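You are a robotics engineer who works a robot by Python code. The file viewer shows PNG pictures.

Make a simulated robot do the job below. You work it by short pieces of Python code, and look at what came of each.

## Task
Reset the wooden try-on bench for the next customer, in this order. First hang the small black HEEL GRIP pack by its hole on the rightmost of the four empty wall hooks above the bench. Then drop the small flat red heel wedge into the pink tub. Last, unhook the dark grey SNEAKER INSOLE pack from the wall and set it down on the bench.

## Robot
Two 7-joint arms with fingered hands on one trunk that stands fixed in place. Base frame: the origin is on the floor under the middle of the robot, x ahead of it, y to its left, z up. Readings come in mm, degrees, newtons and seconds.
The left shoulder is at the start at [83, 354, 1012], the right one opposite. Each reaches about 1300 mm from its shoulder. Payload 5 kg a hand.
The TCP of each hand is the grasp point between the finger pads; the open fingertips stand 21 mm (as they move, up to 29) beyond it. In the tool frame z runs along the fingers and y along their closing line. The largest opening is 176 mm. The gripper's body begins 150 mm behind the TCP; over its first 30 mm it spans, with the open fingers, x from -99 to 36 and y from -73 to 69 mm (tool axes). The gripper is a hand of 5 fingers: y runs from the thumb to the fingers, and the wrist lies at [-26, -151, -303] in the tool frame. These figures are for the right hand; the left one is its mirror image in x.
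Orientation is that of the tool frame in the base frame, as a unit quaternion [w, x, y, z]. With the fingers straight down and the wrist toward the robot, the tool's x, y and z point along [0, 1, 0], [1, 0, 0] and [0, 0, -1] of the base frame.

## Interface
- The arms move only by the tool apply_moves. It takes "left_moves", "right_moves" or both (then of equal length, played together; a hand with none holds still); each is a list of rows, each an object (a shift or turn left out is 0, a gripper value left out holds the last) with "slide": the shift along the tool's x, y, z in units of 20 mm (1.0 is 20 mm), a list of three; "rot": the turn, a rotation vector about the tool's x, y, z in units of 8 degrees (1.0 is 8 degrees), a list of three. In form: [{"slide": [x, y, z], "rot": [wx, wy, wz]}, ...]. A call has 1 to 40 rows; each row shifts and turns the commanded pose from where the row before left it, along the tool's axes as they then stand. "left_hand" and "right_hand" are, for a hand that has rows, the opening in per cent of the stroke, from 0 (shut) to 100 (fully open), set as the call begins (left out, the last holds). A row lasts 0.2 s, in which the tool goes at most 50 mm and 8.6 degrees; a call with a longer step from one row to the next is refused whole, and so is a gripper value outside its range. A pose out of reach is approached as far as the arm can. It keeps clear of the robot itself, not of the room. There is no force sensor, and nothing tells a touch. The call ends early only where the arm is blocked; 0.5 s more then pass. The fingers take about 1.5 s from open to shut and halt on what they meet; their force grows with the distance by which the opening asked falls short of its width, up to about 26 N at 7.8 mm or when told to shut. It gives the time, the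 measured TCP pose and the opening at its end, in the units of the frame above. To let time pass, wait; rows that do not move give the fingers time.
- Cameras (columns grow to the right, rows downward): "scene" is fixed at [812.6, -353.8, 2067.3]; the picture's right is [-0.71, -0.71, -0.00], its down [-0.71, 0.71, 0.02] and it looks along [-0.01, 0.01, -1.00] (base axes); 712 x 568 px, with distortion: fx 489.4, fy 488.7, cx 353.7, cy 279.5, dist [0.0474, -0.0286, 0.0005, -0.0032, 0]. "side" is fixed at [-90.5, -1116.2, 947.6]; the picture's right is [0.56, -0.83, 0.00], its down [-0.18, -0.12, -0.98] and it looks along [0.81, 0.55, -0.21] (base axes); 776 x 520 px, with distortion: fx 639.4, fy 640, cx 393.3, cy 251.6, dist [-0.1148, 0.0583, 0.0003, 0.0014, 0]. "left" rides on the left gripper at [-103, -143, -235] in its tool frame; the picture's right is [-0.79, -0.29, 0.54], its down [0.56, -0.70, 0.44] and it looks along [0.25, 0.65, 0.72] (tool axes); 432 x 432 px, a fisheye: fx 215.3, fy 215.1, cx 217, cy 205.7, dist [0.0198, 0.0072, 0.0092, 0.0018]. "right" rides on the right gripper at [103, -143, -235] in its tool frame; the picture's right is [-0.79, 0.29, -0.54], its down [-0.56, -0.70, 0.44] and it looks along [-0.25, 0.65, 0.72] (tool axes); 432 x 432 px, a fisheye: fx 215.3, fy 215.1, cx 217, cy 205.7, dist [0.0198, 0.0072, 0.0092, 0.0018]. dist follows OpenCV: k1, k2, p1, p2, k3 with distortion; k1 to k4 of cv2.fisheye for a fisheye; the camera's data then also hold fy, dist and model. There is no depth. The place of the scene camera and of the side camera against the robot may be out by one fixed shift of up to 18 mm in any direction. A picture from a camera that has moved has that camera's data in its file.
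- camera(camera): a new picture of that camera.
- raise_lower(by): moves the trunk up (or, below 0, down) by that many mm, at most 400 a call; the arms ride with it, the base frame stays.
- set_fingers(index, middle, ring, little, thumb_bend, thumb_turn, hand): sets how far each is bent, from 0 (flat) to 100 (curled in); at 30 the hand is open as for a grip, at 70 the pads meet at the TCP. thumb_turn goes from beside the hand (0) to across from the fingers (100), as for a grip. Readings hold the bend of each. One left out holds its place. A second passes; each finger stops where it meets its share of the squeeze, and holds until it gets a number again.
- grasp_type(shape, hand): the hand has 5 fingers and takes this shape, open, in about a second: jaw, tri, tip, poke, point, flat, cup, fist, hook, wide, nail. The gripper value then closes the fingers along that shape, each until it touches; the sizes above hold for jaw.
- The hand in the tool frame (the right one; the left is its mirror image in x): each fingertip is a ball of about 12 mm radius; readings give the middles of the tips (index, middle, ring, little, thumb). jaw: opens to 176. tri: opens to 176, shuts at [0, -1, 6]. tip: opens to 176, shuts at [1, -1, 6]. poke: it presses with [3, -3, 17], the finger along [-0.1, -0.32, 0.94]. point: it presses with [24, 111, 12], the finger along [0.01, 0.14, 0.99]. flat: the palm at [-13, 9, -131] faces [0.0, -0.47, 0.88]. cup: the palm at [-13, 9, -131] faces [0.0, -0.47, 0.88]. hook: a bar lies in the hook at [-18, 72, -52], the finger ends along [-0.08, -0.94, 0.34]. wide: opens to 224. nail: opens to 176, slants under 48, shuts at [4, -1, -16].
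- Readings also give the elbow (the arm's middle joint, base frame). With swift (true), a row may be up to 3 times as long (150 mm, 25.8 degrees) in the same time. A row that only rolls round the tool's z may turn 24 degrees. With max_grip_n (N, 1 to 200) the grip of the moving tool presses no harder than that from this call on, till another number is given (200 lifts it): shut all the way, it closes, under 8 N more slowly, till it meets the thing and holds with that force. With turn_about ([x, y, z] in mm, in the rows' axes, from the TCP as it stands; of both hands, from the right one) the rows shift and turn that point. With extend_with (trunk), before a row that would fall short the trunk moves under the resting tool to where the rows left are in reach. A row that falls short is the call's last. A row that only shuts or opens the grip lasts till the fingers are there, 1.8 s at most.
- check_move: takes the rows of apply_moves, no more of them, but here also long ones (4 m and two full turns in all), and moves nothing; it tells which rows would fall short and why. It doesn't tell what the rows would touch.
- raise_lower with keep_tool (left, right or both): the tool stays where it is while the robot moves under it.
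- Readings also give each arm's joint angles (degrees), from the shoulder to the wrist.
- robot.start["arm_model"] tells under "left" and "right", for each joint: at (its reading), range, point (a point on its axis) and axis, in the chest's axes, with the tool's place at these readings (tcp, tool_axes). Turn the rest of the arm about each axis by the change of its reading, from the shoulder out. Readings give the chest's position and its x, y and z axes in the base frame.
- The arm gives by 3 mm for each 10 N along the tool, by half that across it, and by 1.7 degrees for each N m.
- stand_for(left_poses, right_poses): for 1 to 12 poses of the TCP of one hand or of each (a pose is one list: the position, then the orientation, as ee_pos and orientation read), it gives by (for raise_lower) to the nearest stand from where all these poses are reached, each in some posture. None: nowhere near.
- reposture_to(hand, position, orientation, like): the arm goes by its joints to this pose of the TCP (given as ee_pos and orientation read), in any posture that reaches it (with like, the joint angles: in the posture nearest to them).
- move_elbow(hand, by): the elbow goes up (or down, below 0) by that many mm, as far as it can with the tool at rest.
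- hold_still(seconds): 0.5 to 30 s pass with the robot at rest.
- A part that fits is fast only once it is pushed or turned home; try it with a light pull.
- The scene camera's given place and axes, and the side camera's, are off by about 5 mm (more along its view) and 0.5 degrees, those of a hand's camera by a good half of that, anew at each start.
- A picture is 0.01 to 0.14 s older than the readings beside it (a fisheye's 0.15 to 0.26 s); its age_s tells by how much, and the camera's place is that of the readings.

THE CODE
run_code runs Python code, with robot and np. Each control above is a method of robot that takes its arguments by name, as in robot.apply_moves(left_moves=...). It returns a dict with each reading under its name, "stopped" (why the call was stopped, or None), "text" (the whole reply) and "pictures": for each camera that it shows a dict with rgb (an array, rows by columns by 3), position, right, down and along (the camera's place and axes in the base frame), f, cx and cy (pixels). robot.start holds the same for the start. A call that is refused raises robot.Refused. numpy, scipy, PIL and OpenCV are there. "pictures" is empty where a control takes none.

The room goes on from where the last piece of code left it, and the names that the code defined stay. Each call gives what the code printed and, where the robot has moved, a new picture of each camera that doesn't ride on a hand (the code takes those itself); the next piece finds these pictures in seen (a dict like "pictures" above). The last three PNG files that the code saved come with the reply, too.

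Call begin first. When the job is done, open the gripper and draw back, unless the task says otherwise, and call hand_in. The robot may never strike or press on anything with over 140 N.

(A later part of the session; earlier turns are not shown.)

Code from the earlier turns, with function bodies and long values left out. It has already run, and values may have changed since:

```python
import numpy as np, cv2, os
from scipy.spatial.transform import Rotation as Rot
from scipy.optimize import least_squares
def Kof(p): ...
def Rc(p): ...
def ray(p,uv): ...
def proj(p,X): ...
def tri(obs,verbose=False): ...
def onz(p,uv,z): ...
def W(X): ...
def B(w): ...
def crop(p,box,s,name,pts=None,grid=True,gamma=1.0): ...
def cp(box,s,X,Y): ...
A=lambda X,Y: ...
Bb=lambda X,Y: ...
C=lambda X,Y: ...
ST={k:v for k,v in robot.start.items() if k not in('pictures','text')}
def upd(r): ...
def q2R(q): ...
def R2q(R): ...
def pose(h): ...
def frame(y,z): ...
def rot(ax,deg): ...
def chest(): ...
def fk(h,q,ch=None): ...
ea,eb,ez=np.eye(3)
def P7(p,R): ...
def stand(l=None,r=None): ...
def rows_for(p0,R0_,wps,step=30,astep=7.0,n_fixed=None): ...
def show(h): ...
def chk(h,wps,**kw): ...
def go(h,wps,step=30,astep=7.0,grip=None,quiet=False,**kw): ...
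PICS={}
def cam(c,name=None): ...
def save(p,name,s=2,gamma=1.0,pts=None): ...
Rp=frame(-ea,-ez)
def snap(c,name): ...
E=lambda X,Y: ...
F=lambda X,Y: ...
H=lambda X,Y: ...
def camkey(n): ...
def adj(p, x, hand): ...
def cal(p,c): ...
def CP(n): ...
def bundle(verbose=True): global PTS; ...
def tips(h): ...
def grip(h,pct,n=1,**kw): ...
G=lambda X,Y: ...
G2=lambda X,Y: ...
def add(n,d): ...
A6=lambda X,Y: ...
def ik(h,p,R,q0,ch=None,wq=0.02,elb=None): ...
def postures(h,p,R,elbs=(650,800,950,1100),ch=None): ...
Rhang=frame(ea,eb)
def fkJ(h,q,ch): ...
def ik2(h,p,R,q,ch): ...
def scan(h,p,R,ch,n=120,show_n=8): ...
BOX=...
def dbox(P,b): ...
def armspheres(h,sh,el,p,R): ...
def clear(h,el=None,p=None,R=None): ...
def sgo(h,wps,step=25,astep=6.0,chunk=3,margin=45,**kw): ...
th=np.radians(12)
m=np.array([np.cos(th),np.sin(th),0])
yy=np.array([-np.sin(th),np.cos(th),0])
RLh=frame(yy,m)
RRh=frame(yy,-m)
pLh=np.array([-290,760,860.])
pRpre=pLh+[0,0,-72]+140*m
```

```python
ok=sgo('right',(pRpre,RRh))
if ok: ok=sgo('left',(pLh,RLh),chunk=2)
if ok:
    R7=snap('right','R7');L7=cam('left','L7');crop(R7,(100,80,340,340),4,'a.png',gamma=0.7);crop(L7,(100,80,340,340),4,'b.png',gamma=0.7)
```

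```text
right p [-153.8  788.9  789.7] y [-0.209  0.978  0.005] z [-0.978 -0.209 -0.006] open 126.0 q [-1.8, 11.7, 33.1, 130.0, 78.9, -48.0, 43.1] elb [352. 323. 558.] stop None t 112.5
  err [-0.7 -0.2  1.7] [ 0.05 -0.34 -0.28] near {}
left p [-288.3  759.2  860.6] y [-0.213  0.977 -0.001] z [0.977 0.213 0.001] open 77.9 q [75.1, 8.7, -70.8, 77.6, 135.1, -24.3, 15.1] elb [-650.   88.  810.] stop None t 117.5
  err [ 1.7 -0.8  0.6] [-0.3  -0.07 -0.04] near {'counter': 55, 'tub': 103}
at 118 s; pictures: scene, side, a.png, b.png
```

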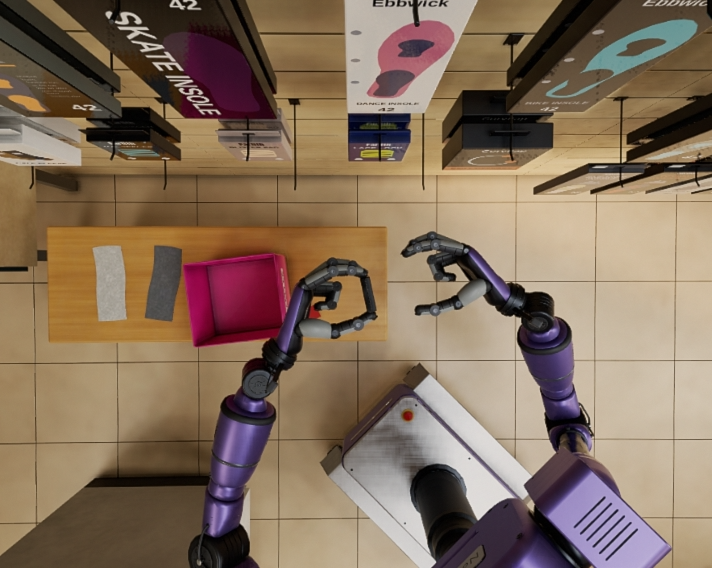

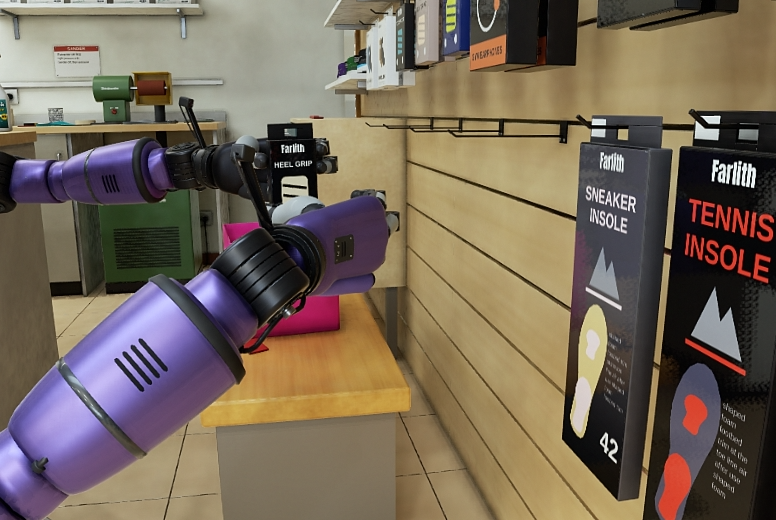

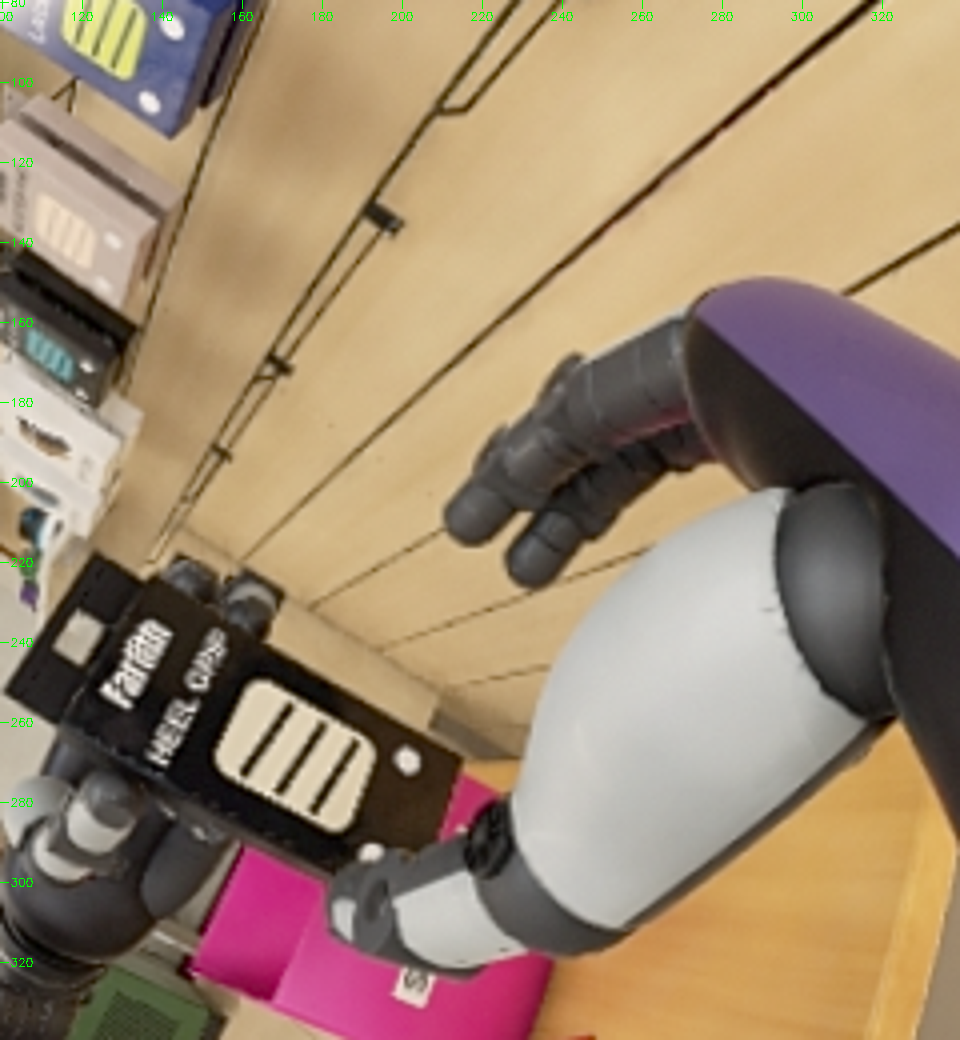

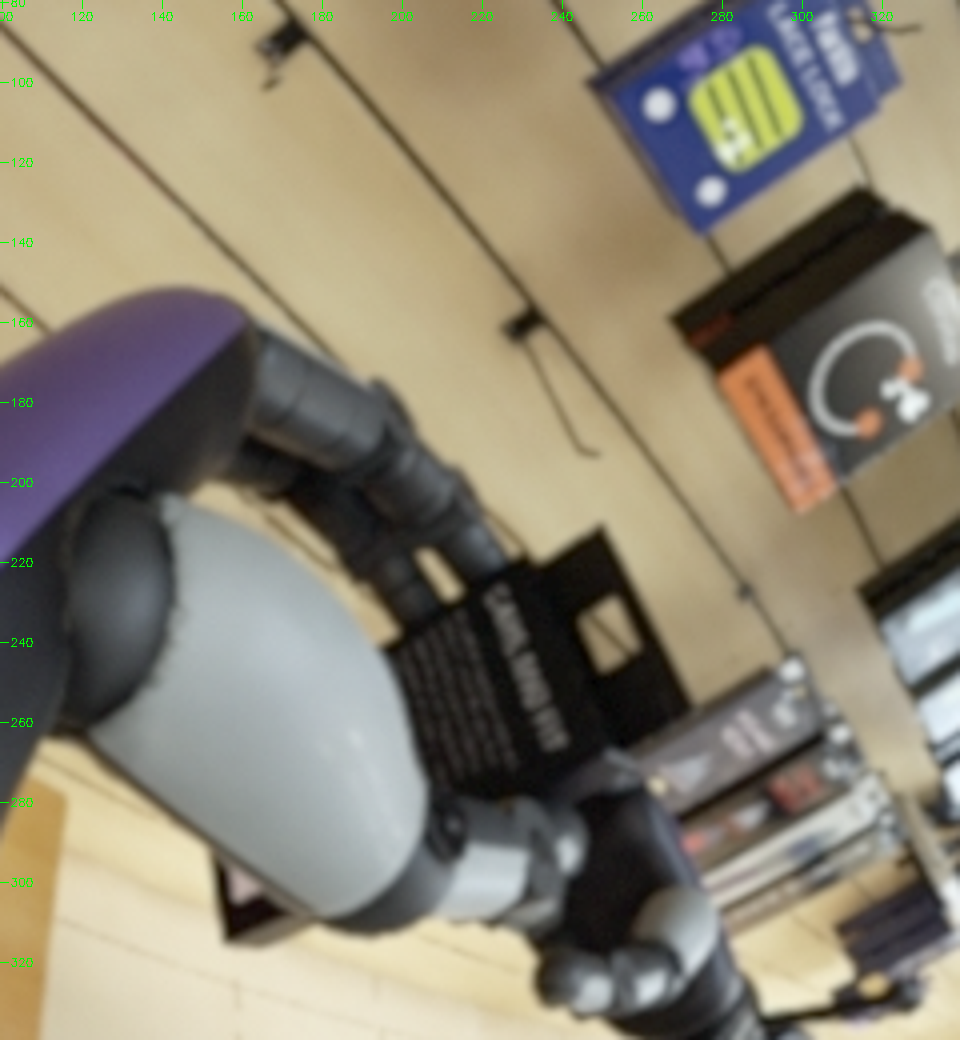

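```python
PICS['D7']=cam('side');PICS['S7']=cam('scene')
PK=dict(ft_p=(0,41,-11.2),ft_m=(0,-41,-11.2),fb_p=(-174,41,-11.2),fb_m=(-174,-41,-11.2),bt_p=(0,41,11.2),bt_m=(0,-41,11.2),bb_p=(-174,41,11.2),bb_m=(-174,-41,11.2),
 tab_p=(28.3,40,0),tab_m=(28.3,-40,0),ht_p=(19,10.7,0),ht_m=(19,-10.7,0),hb_p=(4.5,10.7,0),hb_m=(4.5,-10.7,0))
PKP=np.array(list(PK.values()),float)
def fitpack(obs,p0,R0_,model=None,sp=6,sr=4):
    model=model or PK
    def f(x):
        R=R0_@Rot.from_rotvec(np.radians(x[3:])).as_matrix();out=[x[:3]/sp,x[3:]/sr]
        for n,k,uv in obs: out.append((proj(CP(n),B(p0+x[:3]+R@np.array(model[k])))-uv)/0.6)
        return np.concatenate(out)
    s=least_squares(f,np.zeros(6),loss='soft_l1');x=s.x
    print('delta',x,'res',[(o[0],o[1],(r*0.6).round(1).tolist()) for o,r in zip(obs,s.fun[6:].reshape(-1,2))])
    return p0+x[:3],R0_@Rot.from_rotvec(np.radians(x[3:])).as_matrix()
pL,RL_=pose('left')
pk0=pL+RL_@np.array([-32.8,-1.6,9.7]);Rk0=RL_@np.diag([-1,1,-1])
Q=lambda X,Y:cp((100,80),4,X,Y)
obs=[('R7','tab_p',Q(100,552)),('R7','tab_m',Q(5,692)),('R7','ft_p',Q(152,580)),('R7','fb_p',Q(464,759)),('R7','ht_p',Q(78,610)),('R7','hb_p',Q(103,624)),('R7','hb_m',Q(78,665)),('R7','ht_m',Q(52,650)),
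('L7','tab_p',Q(603,524)),('L7','ht_p',Q(613,593)),('L7','ht_m',Q(641,641)),('L7','hb_m',Q(607,678)),('L7','hb_p',Q(577,624)),('L7','bb_m',Q(226,941))]
pk1,Rk1=fitpack(obs,pk0,Rk0)
P=B(pk1+PKP@Rk1.T)
crop(PICS['D7'],(240,100,350,220),8,'a.png',gamma=0.6,pts=proj(CP('D7'),P))
crop(PICS['S7'],(320,240,420,350),8,'b.png',gamma=0.6,pts=proj(CP('S7'),P))
crop(R7,(90,200,230,310),7,'c.png',gamma=0.6,pts=proj(CP('R7'),P))
```

```text
delta [ 3.923  1.423  2.419  0.54   0.148 -0.414] res [('R7', 'tab_p', [-1.9, -0.8]), ('R7', 'tab_m', [-1.4, 0.0]), ('R7', 'ft_p', [-0.2, -2.2]), ('R7', 'fb_p', [-0.2, -0.2]), ('R7', 'ht_p', [-0.2, -0.1]), ('R7', 'hb_p', [0.5, 0.8]), ('R7', 'hb_m', [0.8, 0.4]), ('R7', 'ht_m', [0.2, -0.4]), ('L7', 'tab_p', [-0.0, -0.1]), ('L7', 'ht_p', [0.1, 1.7]), ('L7', 'ht_m', [-0.8, 2.2]), ('L7', 'hb_m', [-1.4, -1.4]), ('L7', 'hb_p', [0.4, -0.5]), ('L7', 'bb_m', [-0.0, 1.2])]
at 118 s; pictures: a.png, b.png, c.png
```

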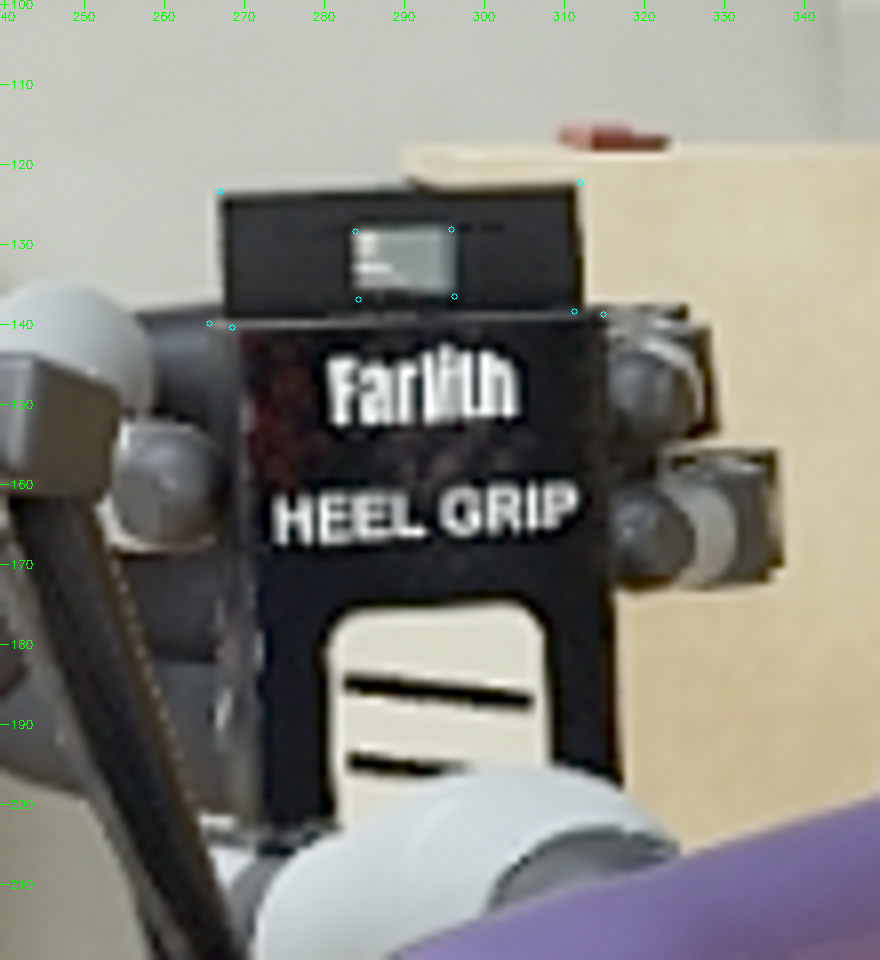

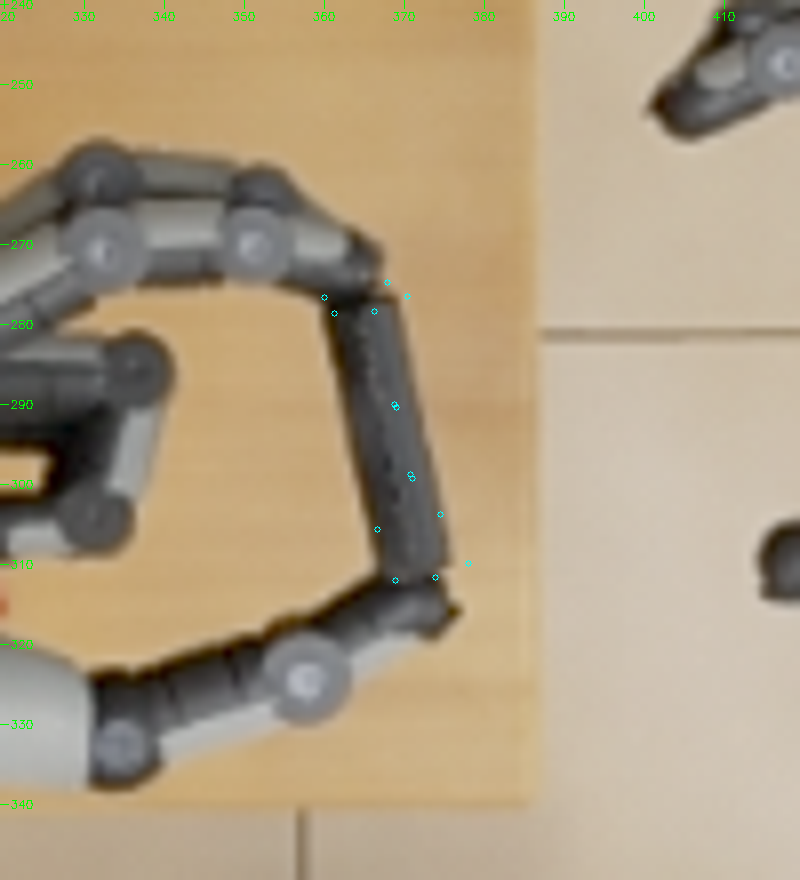

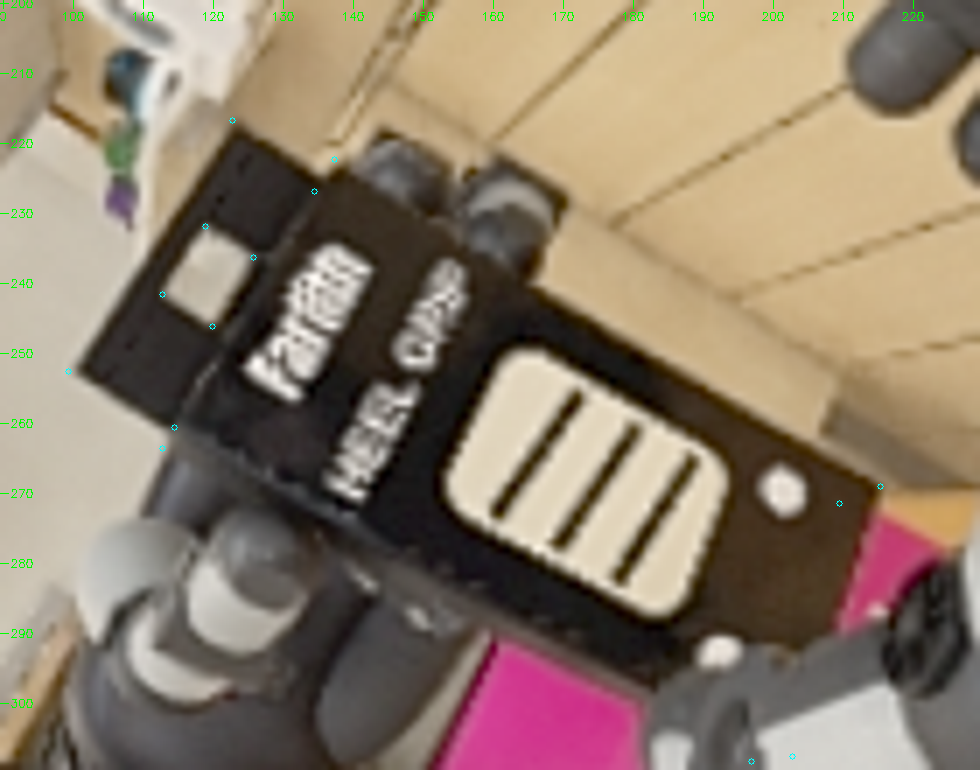

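```python
pkh=pk0+np.array([1.5,0.7,1.5]);Rkh=Rk0
pRg=pkh+Rkh@np.array([-103,1.5,-6.0]);print(pRg,Rkh)
ok=sgo('right',[(pRg-50*Rkh[:,2],Rkh)])
ok=ok and sgo('right',[(pRg,Rkh)],step=12,chunk=6)
print((tips('right')-pkh)@Rkh);print((tips('left')-pkh)@Rkh)
R8=snap('right','R8');crop(R8,(100,120,300,340),5,'a.png',gamma=0.6,pts=proj(CP('R8'),B(pkh+PKP@Rkh.T)))
PICS['S8']=cam('scene');crop(PICS['S8'],(320,240,420,350),8,'b.png',gamma=0.6,pts=proj(CP('S8'),B(np.r_[pkh+PKP@Rkh.T,tips('right')])))
L8=cam('left','L8');crop(L8,(120,160,300,360),5,'c.png',gamma=0.6)
```

```text
[-271.194  762.222  791.591] [[ 0.001 -0.208 -0.978]
 [-0.002  0.978 -0.208]
 [ 1.     0.002  0.001]]
right p [-223.4  772.5  791. ] y [-0.205  0.979  0.003] z [-0.979 -0.205  0.008] open 126.0 q [0.7, 11.3, 23.7, 130.9, 68.1, -43.0, 49.5] elb [329. 332. 552.] stop None t 119.0
  err [-1.1 -0.1 -0.6] [-0.18  0.43 -0.05] near {}
right p [-271.7  761.6  791.4] y [-0.21   0.978  0.009] z [-0.978 -0.21  -0.002] open 126.0 q [3.2, 11.9, 17.1, 130.6, 59.4, -40.4, 54.9] elb [312. 353. 550.] stop None t 120.4
  err [-0.5 -0.7 -0.2] [ 0.11 -0.12 -0.39] near {}
[[ -88.385   76.331    1.581]
 [-118.192   75.337    1.415]
 [-147.37   -11.165 -102.113]
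 [-165.949  -11.814 -113.954]
 [-104.433  -76.457   -0.946]]
[[-17.818  51.123   4.09 ]
 [-49.616  51.826   4.792]
 [-77.541  -7.321 125.607]
 [-98.711  -7.83  134.974]
 [-34.119 -52.379   7.214]]
at 121 s; pictures: scene, side, a.png, b.png, c.png
```

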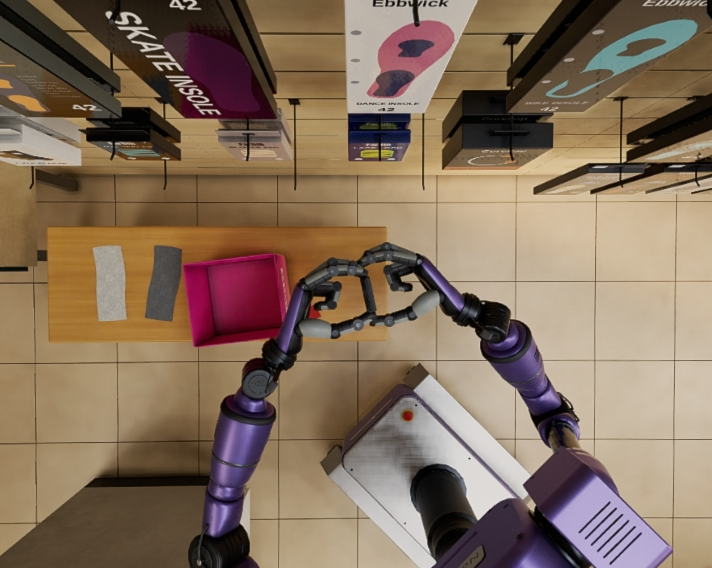

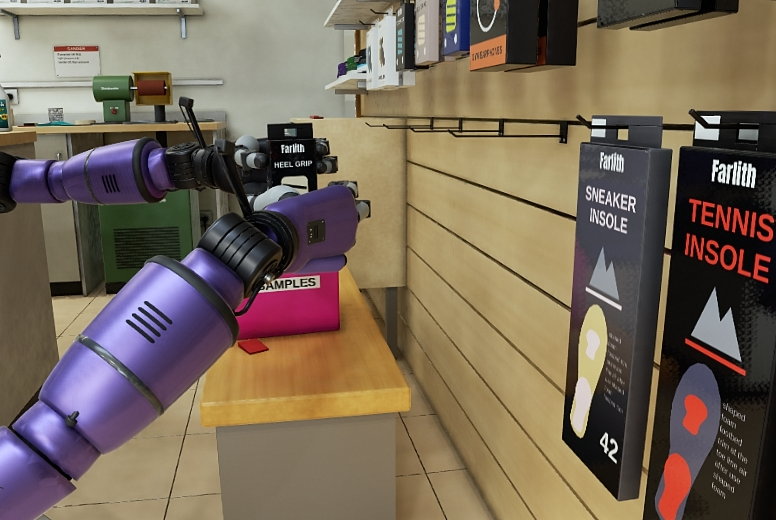

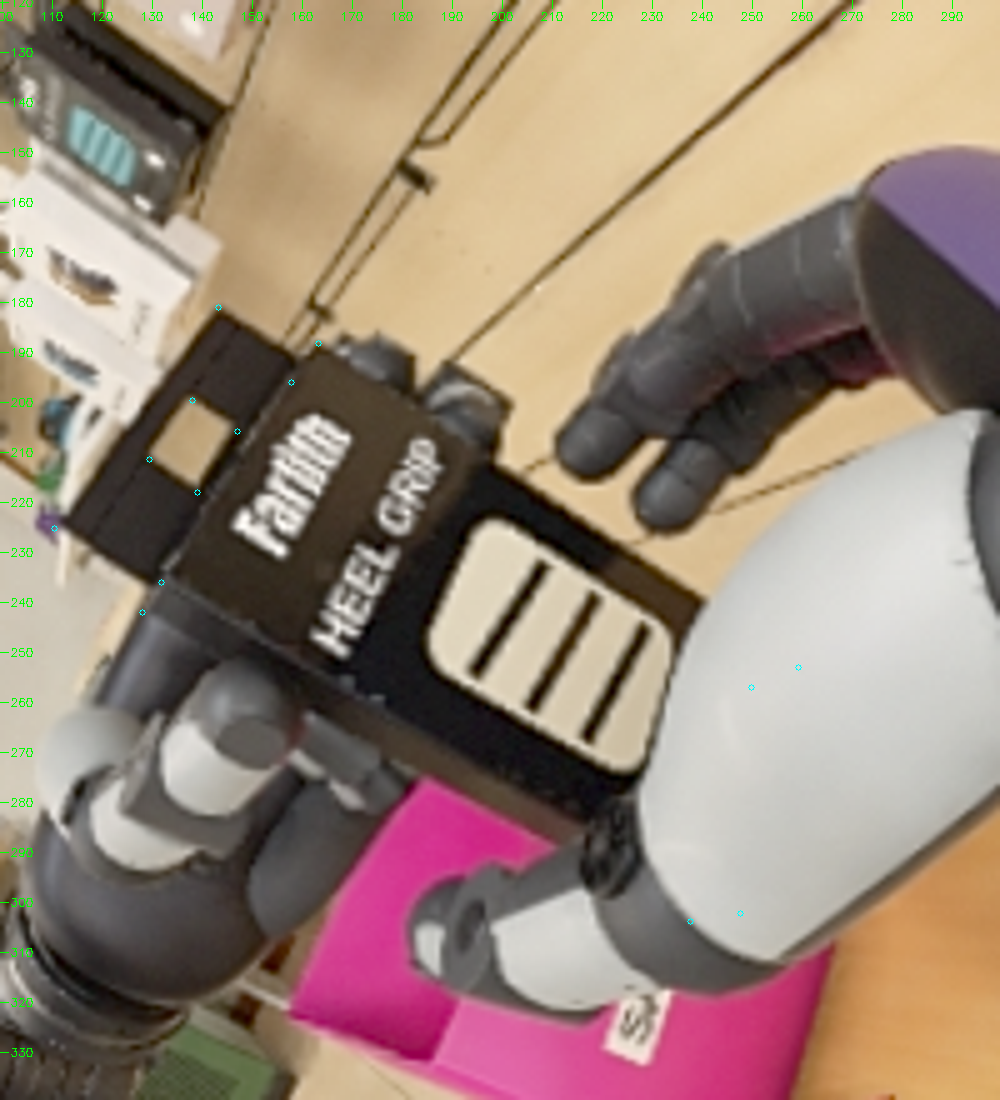

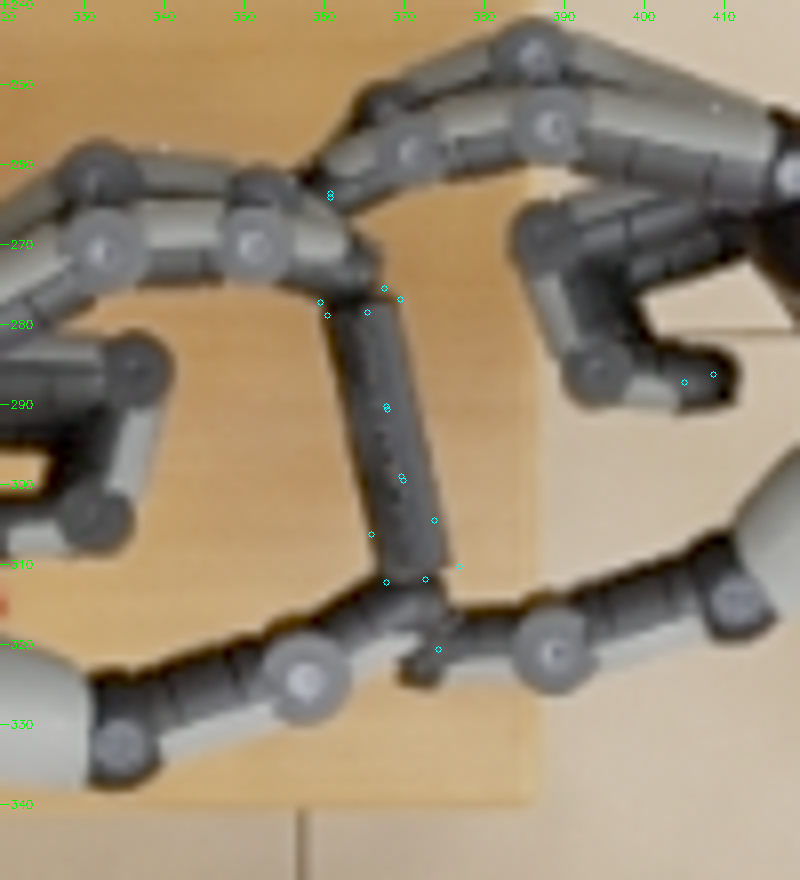

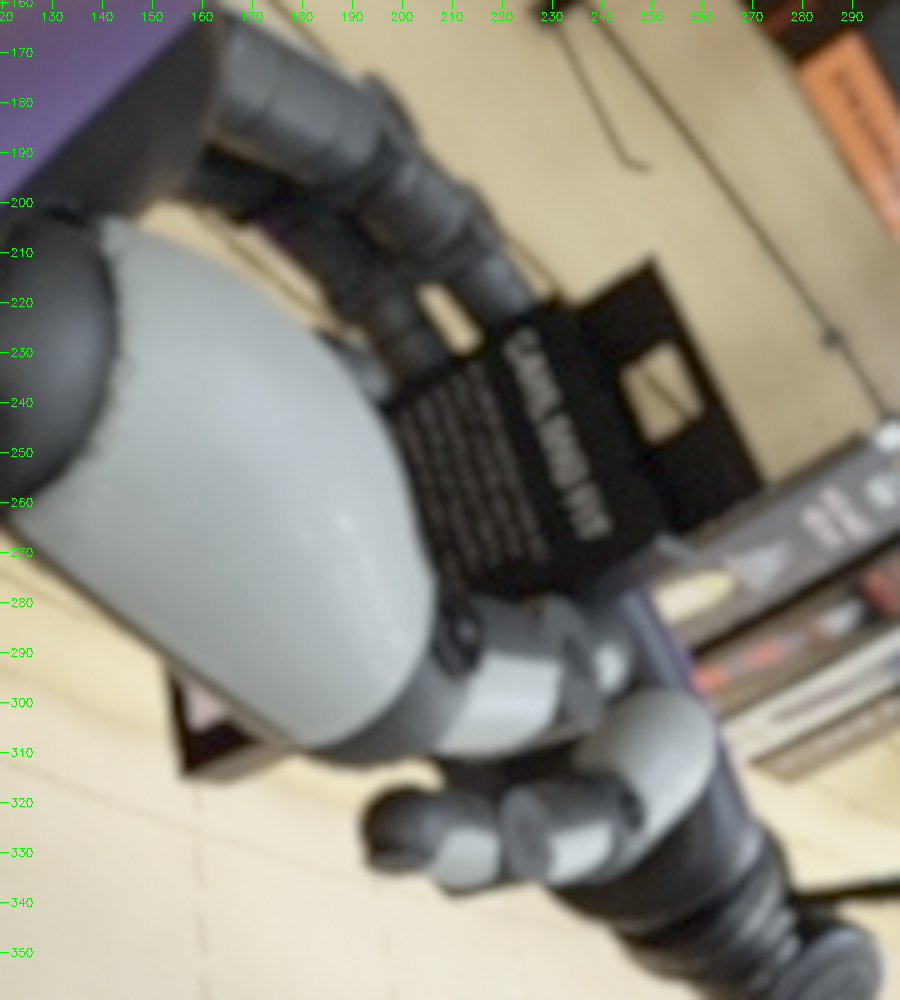

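```python
go('right',(pRg+1.5*Rkh[:,2],Rkh))
grip('right',54,2)
grip('right',0,1,max_grip_n=16)
upd(robot.hold_still(seconds=0.5));show('right');show('left')
print((tips('right')-pkh)@Rkh)
R8=cam('right','R8');crop(R8,(100,120,300,340),5,'a.png',gamma=0.6,pts=proj(CP('R8'),B(pkh+PKP@Rkh.T)))
L8=cam('left','L8');crop(L8,(120,160,300,360),5,'c.png',gamma=0.6)
```

```text
right p [-272.7  762.8  791.1] y [-0.21   0.978 -0.001] z [-0.978 -0.21  -0.002] open 126.0 q [3.0, 13.0, 16.4, 130.5, 58.7, -39.6, 56.6] elb [317. 355. 552.] stop None t 121.6
  err [ 0.   0.9 -0.5] [ 0.11 -0.17  0.19]
right tri open 93.7 [[14.5, 58.9, 7.0], [-17.1, 59.3, 7.2], [-43.0, -12.8, -98.1], [-62.9, -13.4, -108.4], [0.5, -62.4, 4.7]] [49.0, 49.0, 95.0, 96.0, 49.0, 100.0] None
right tri open 79.8 [[14.6, 50.6, 7.1], [-15.3, 51.6, 6.0], [-42.8, -12.8, -101.6], [-62.9, -13.9, -112.0], [-0.7, -52.8, 4.9]] [52.0, 52.0, 97.0, 98.0, 52.0, 100.0] None
right p [-272.6  762.6  790.9] y [-0.211  0.977 -0.003] z [-0.977 -0.211 -0.002] open 78.0 q [3.0, 13.0, 16.4, 130.5, 58.8, -39.6, 56.6] elb [320. 354. 551.] stop None t 124.6
left p [-287.9  758.   860.4] y [-0.207  0.978  0.002] z [ 0.978  0.207 -0.004] open 77.7 q [75.1, 8.6, -70.8, 77.2, 135.1, -24.8, 14.9] elb [-651.   92.  810.] stop None t 124.6
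[[ -89.338   52.815    2.577]
 [-119.539   53.583    1.208]
 [-146.479   -9.776 -114.057]
 [-167.159   -9.339 -123.605]
 [-103.46   -51.841   -0.288]]
at 125 s; pictures: scene, side, a.png, c.png
```

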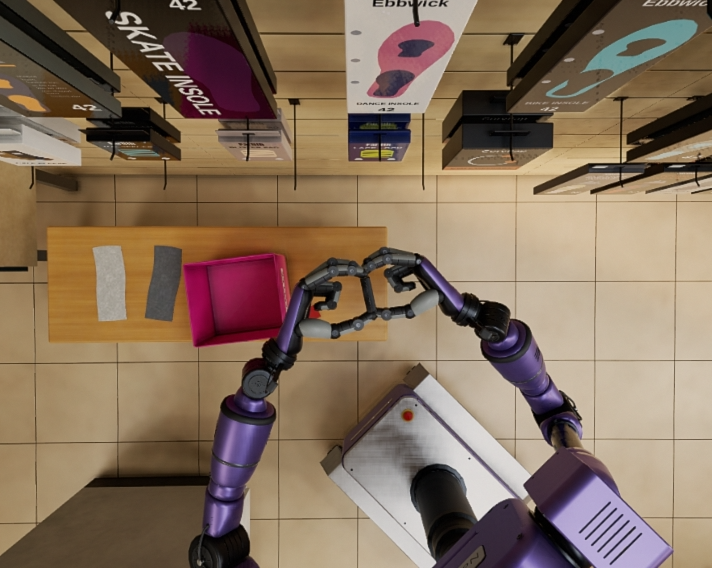

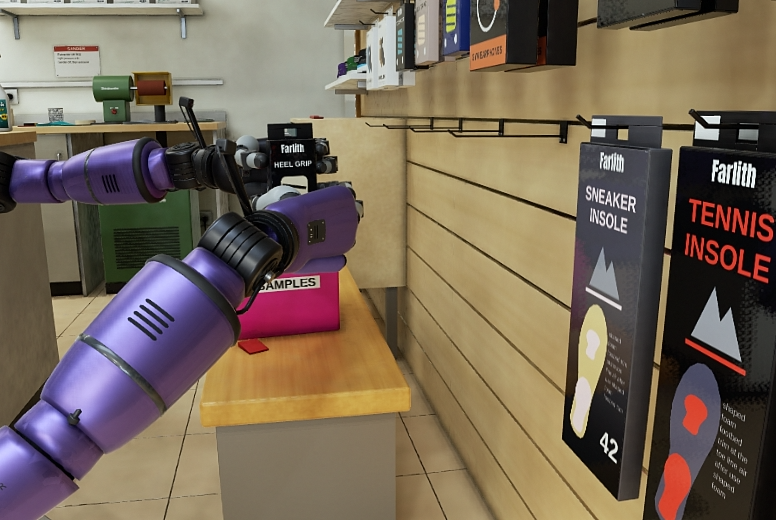

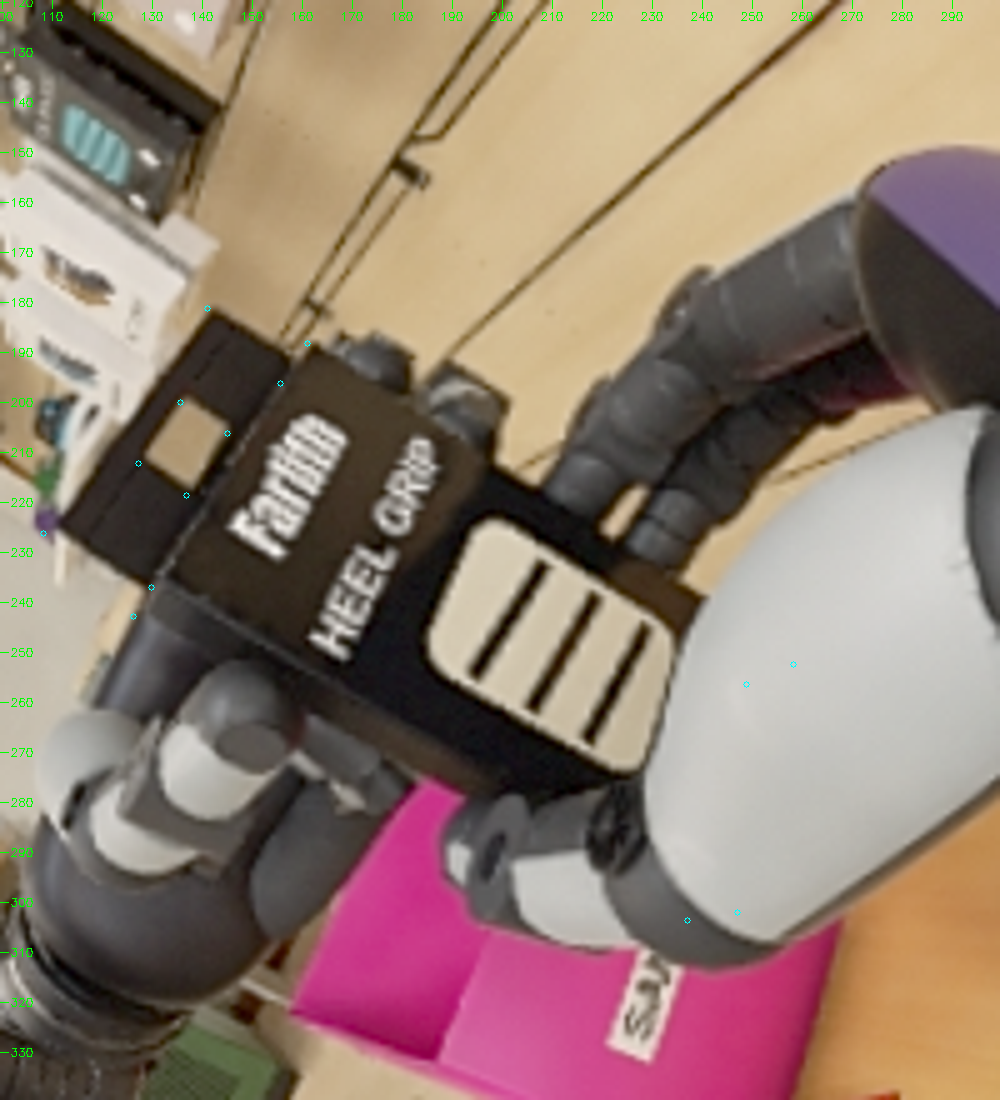

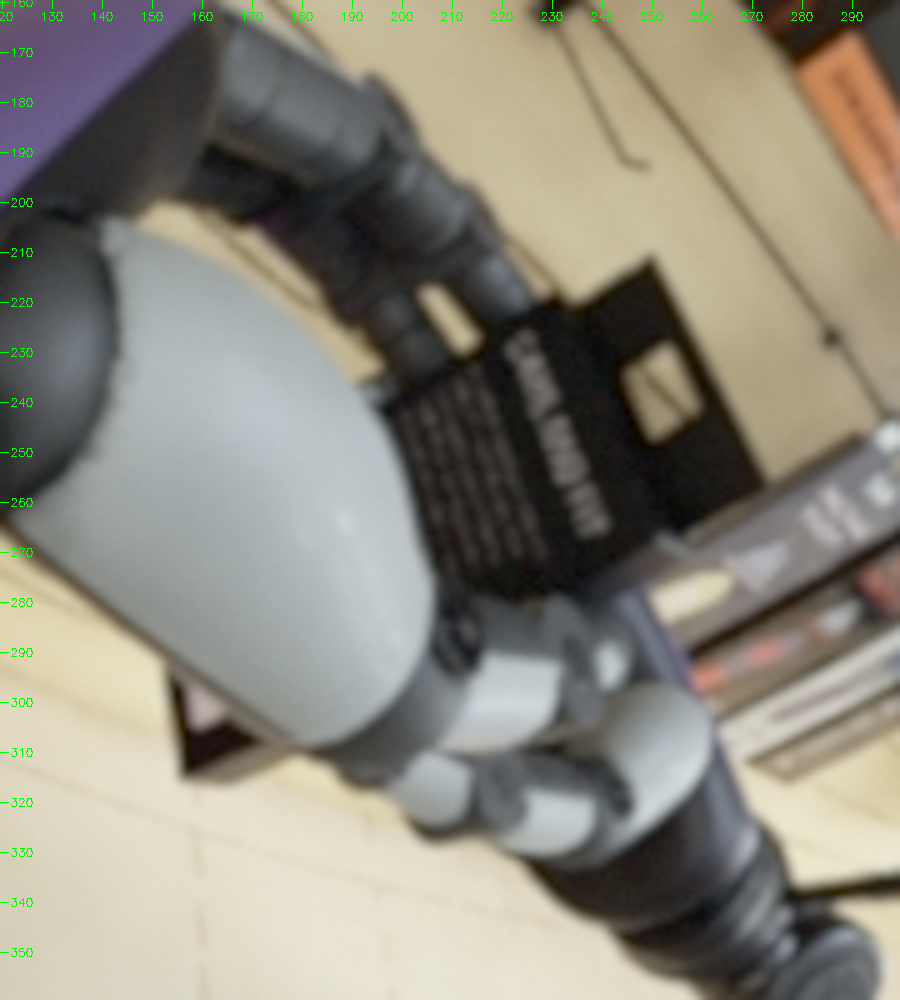

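```python
grip('left',72,3)
upd(robot.hold_still(seconds=0.5))
p,R=pose('right')
ok=sgo('right',(p-110*R[:,2],R),step=15,chunk=4)
R9=snap('right','R9');crop(R9,(100,120,300,340),5,'a.png',gamma=0.6)
print(ST['right_fingertips'])
```

```text
left tri open 125.9 [[-15.7, 74.4, 7.6], [14.1, 75.3, 7.3], [43.6, -13.3, -96.8], [64.1, -13.7, -109.4], [0.1, -77.8, 5.1]] [41.0, 41.0, 95.0, 96.0, 41.0, 99.0] None
right p [-166.8  787.1  791.7] y [-0.209  0.978 -0.004] z [-0.978 -0.209 -0.004] open 77.5 q [-6.6, 20.2, 27.3, 130.5, 78.3, -37.1, 48.1] elb [420. 349. 586.] stop None t 129.3
  err [-1.7  1.4  0.8] [-0.07 -0.25  0.23] near {}
[[14.6, 50.6, 7.1], [-15.9, 51.0, 6.0], [-44.1, -8.3, -115.1], [-64.8, -9.1, -124.3], [1.3, -54.2, 5.7]]
at 130 s; pictures: scene, side, a.png
```

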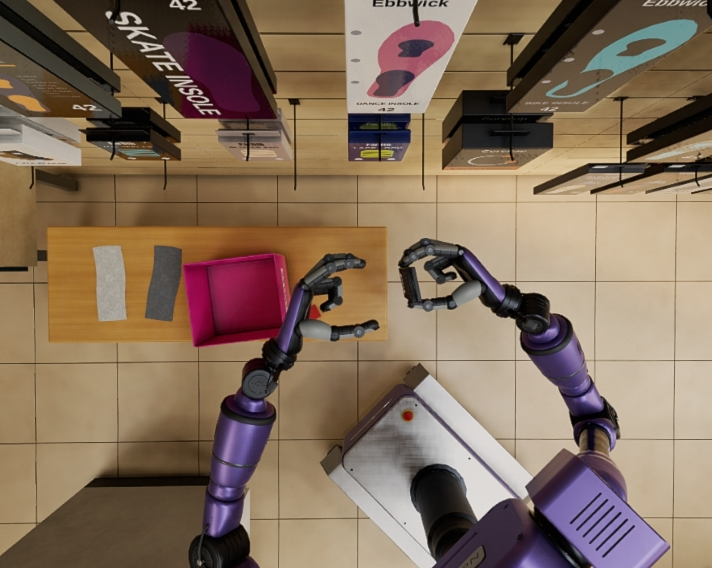

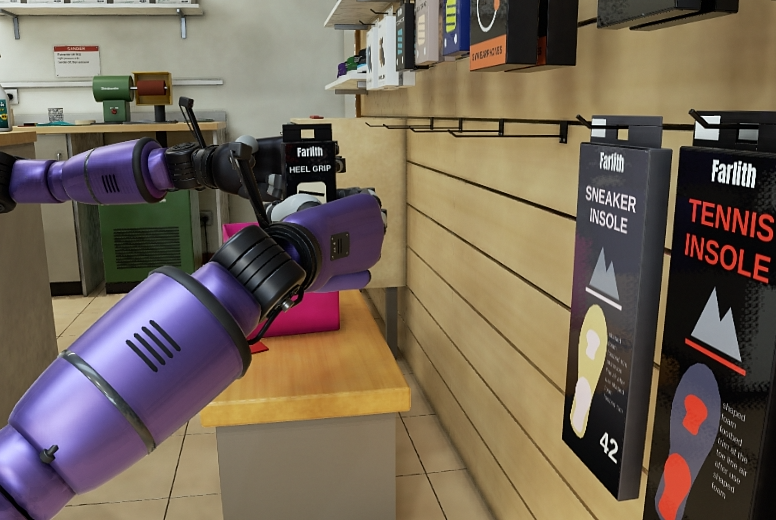

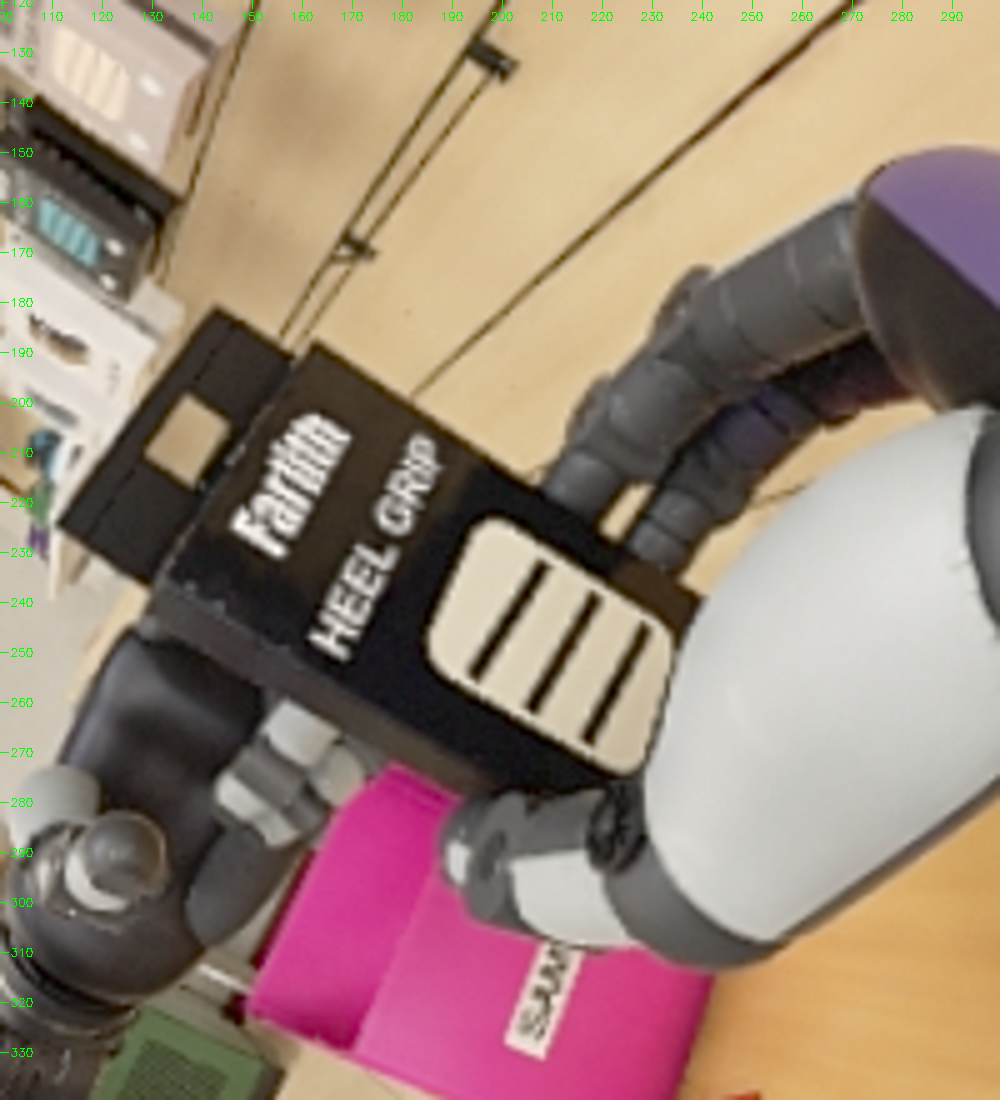

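```python
ok=sgo('left',([-285,795,1080],None),chunk=2)
if ok:
    r=upd(robot.move_elbow(hand='left',by=120));show('left');print(clear('left'))
    ok=sgo('left',([-400,700,1040],frame([.5,.87,0],-ez)),chunk=2)
if ok: ok=sgo('left',([-560,600,1040],frame(eb,-ez)),chunk=2)
```

```text
left p [-284.2  795.7 1079.5] y [-0.205  0.979 -0.002] z [ 0.979  0.205 -0.005] open 126.0 q [95.3, 6.3, -74.0, 75.1, 136.8, -23.3, 32.6] elb [-672.  140.  976.] stop None t 134.4
  err [ 0.8  0.7 -0.5] [ 0.22  0.15 -0.28] near {'counter': 113}
left p [-283.9  796.4 1080.8] y [-0.21   0.978  0.004] z [ 0.978  0.21  -0.001] open 126.0 q [101.5, 7.5, -83.2, 75.2, 160.1, -19.5, 16.5] elb [-676.  137. 1024.] stop None t 135.7
{'counter': 131.33913493025912, 'bench': 531.8121867542063, 'tub': 317.39807799474676, 'wall': 367.97497098889323, 'upper': 159.97497098889323, 'insoles': 634.0217772192797, 'hook4': 320.11517302680494, 'hook3': 204.4068363316349, 'sidecam': 1182.2090583769154}
left p [-400.   699.7 1041.5] y [ 0.497  0.868 -0.   ] z [ 0.002 -0.001 -1.   ] open 126.0 q [128.2, 2.1, -87.9, 65.3, 116.7, -65.8, -9.5] elb [-614.  139. 1241.] stop None t 143.6
  err [-0.  -0.3  1.5] [ 0.02 -0.11 -0.06] near {}
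left p [-562.   600.3 1037.9] y [ 0.004  1.    -0.001] z [ 0.002 -0.001 -1.   ] open 126.0 q [135.7, 20.4, -98.0, 85.1, 106.1, -61.2, 21.6] elb [-695.   -7. 1285.] stop None t 149.6
  err [-2.   0.3 -2.1] [ 0.04 -0.11  0.23] near {}
at 150 s; pictures: scene, side
```

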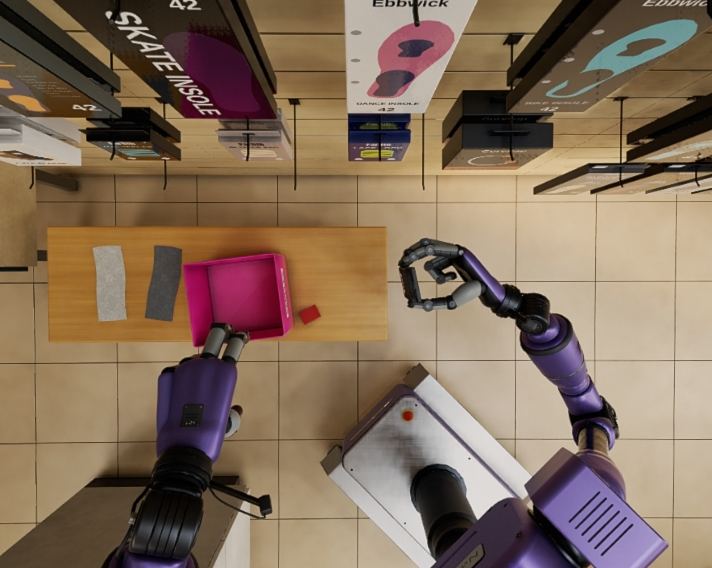

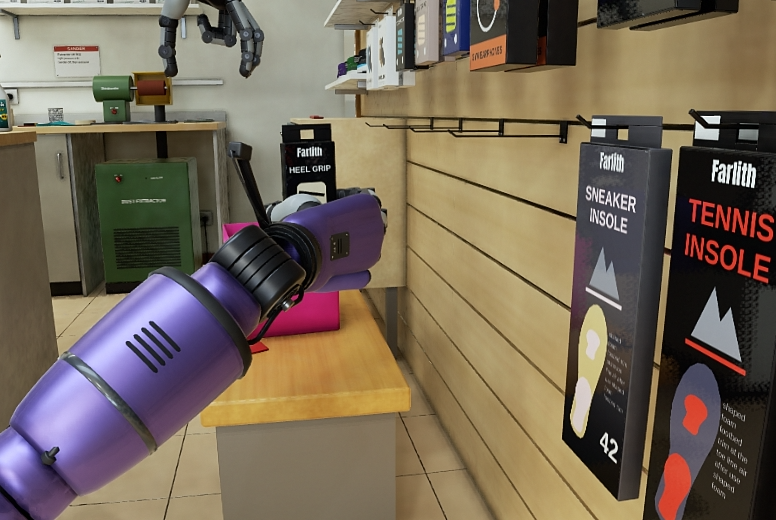

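```python
chk('right',[([-148,930,797],Rhang),([-148,1100,785],Rhang)])
ok=sgo('right',[([-148,930,797],Rhang)],chunk=3)
if ok:
    R10=snap('right','R10');PICS['D10']=cam('side');PICS['S10']=cam('scene')
    crop(R10,(90,130,230,270),7,'a.png',gamma=0.7)
    crop(PICS['D10'],(380,100,580,190),6,'b.png',gamma=0.7)
    crop(PICS['S10'],(380,140,470,250),9,'c.png',gamma=0.7)
```

```text
21 every row is in reach
right fingertips at the last pose, as now bent (base frame): [[850.0, -715.0, 803.0], [849.0, -716.0, 773.0], [806.0, -587.0, 743.0], [800.0, -580.0, 722.0], [922.0, -641.0, 788.0]]
right p [-146.4  929.6  800.3] y [ 1.    -0.008 -0.003] z [0.008 1.    0.003] open 77.4 q [31.8, 5.5, -19.3, 106.7, -86.1, -103.8, 148.1] elb [ 88. 466. 568.] stop None t 158.4
  err [ 1.6 -0.4  3.3] [-0.48  0.19  0.17] near {}
at 159 s; pictures: scene, side, a.png, b.png, c.png
```

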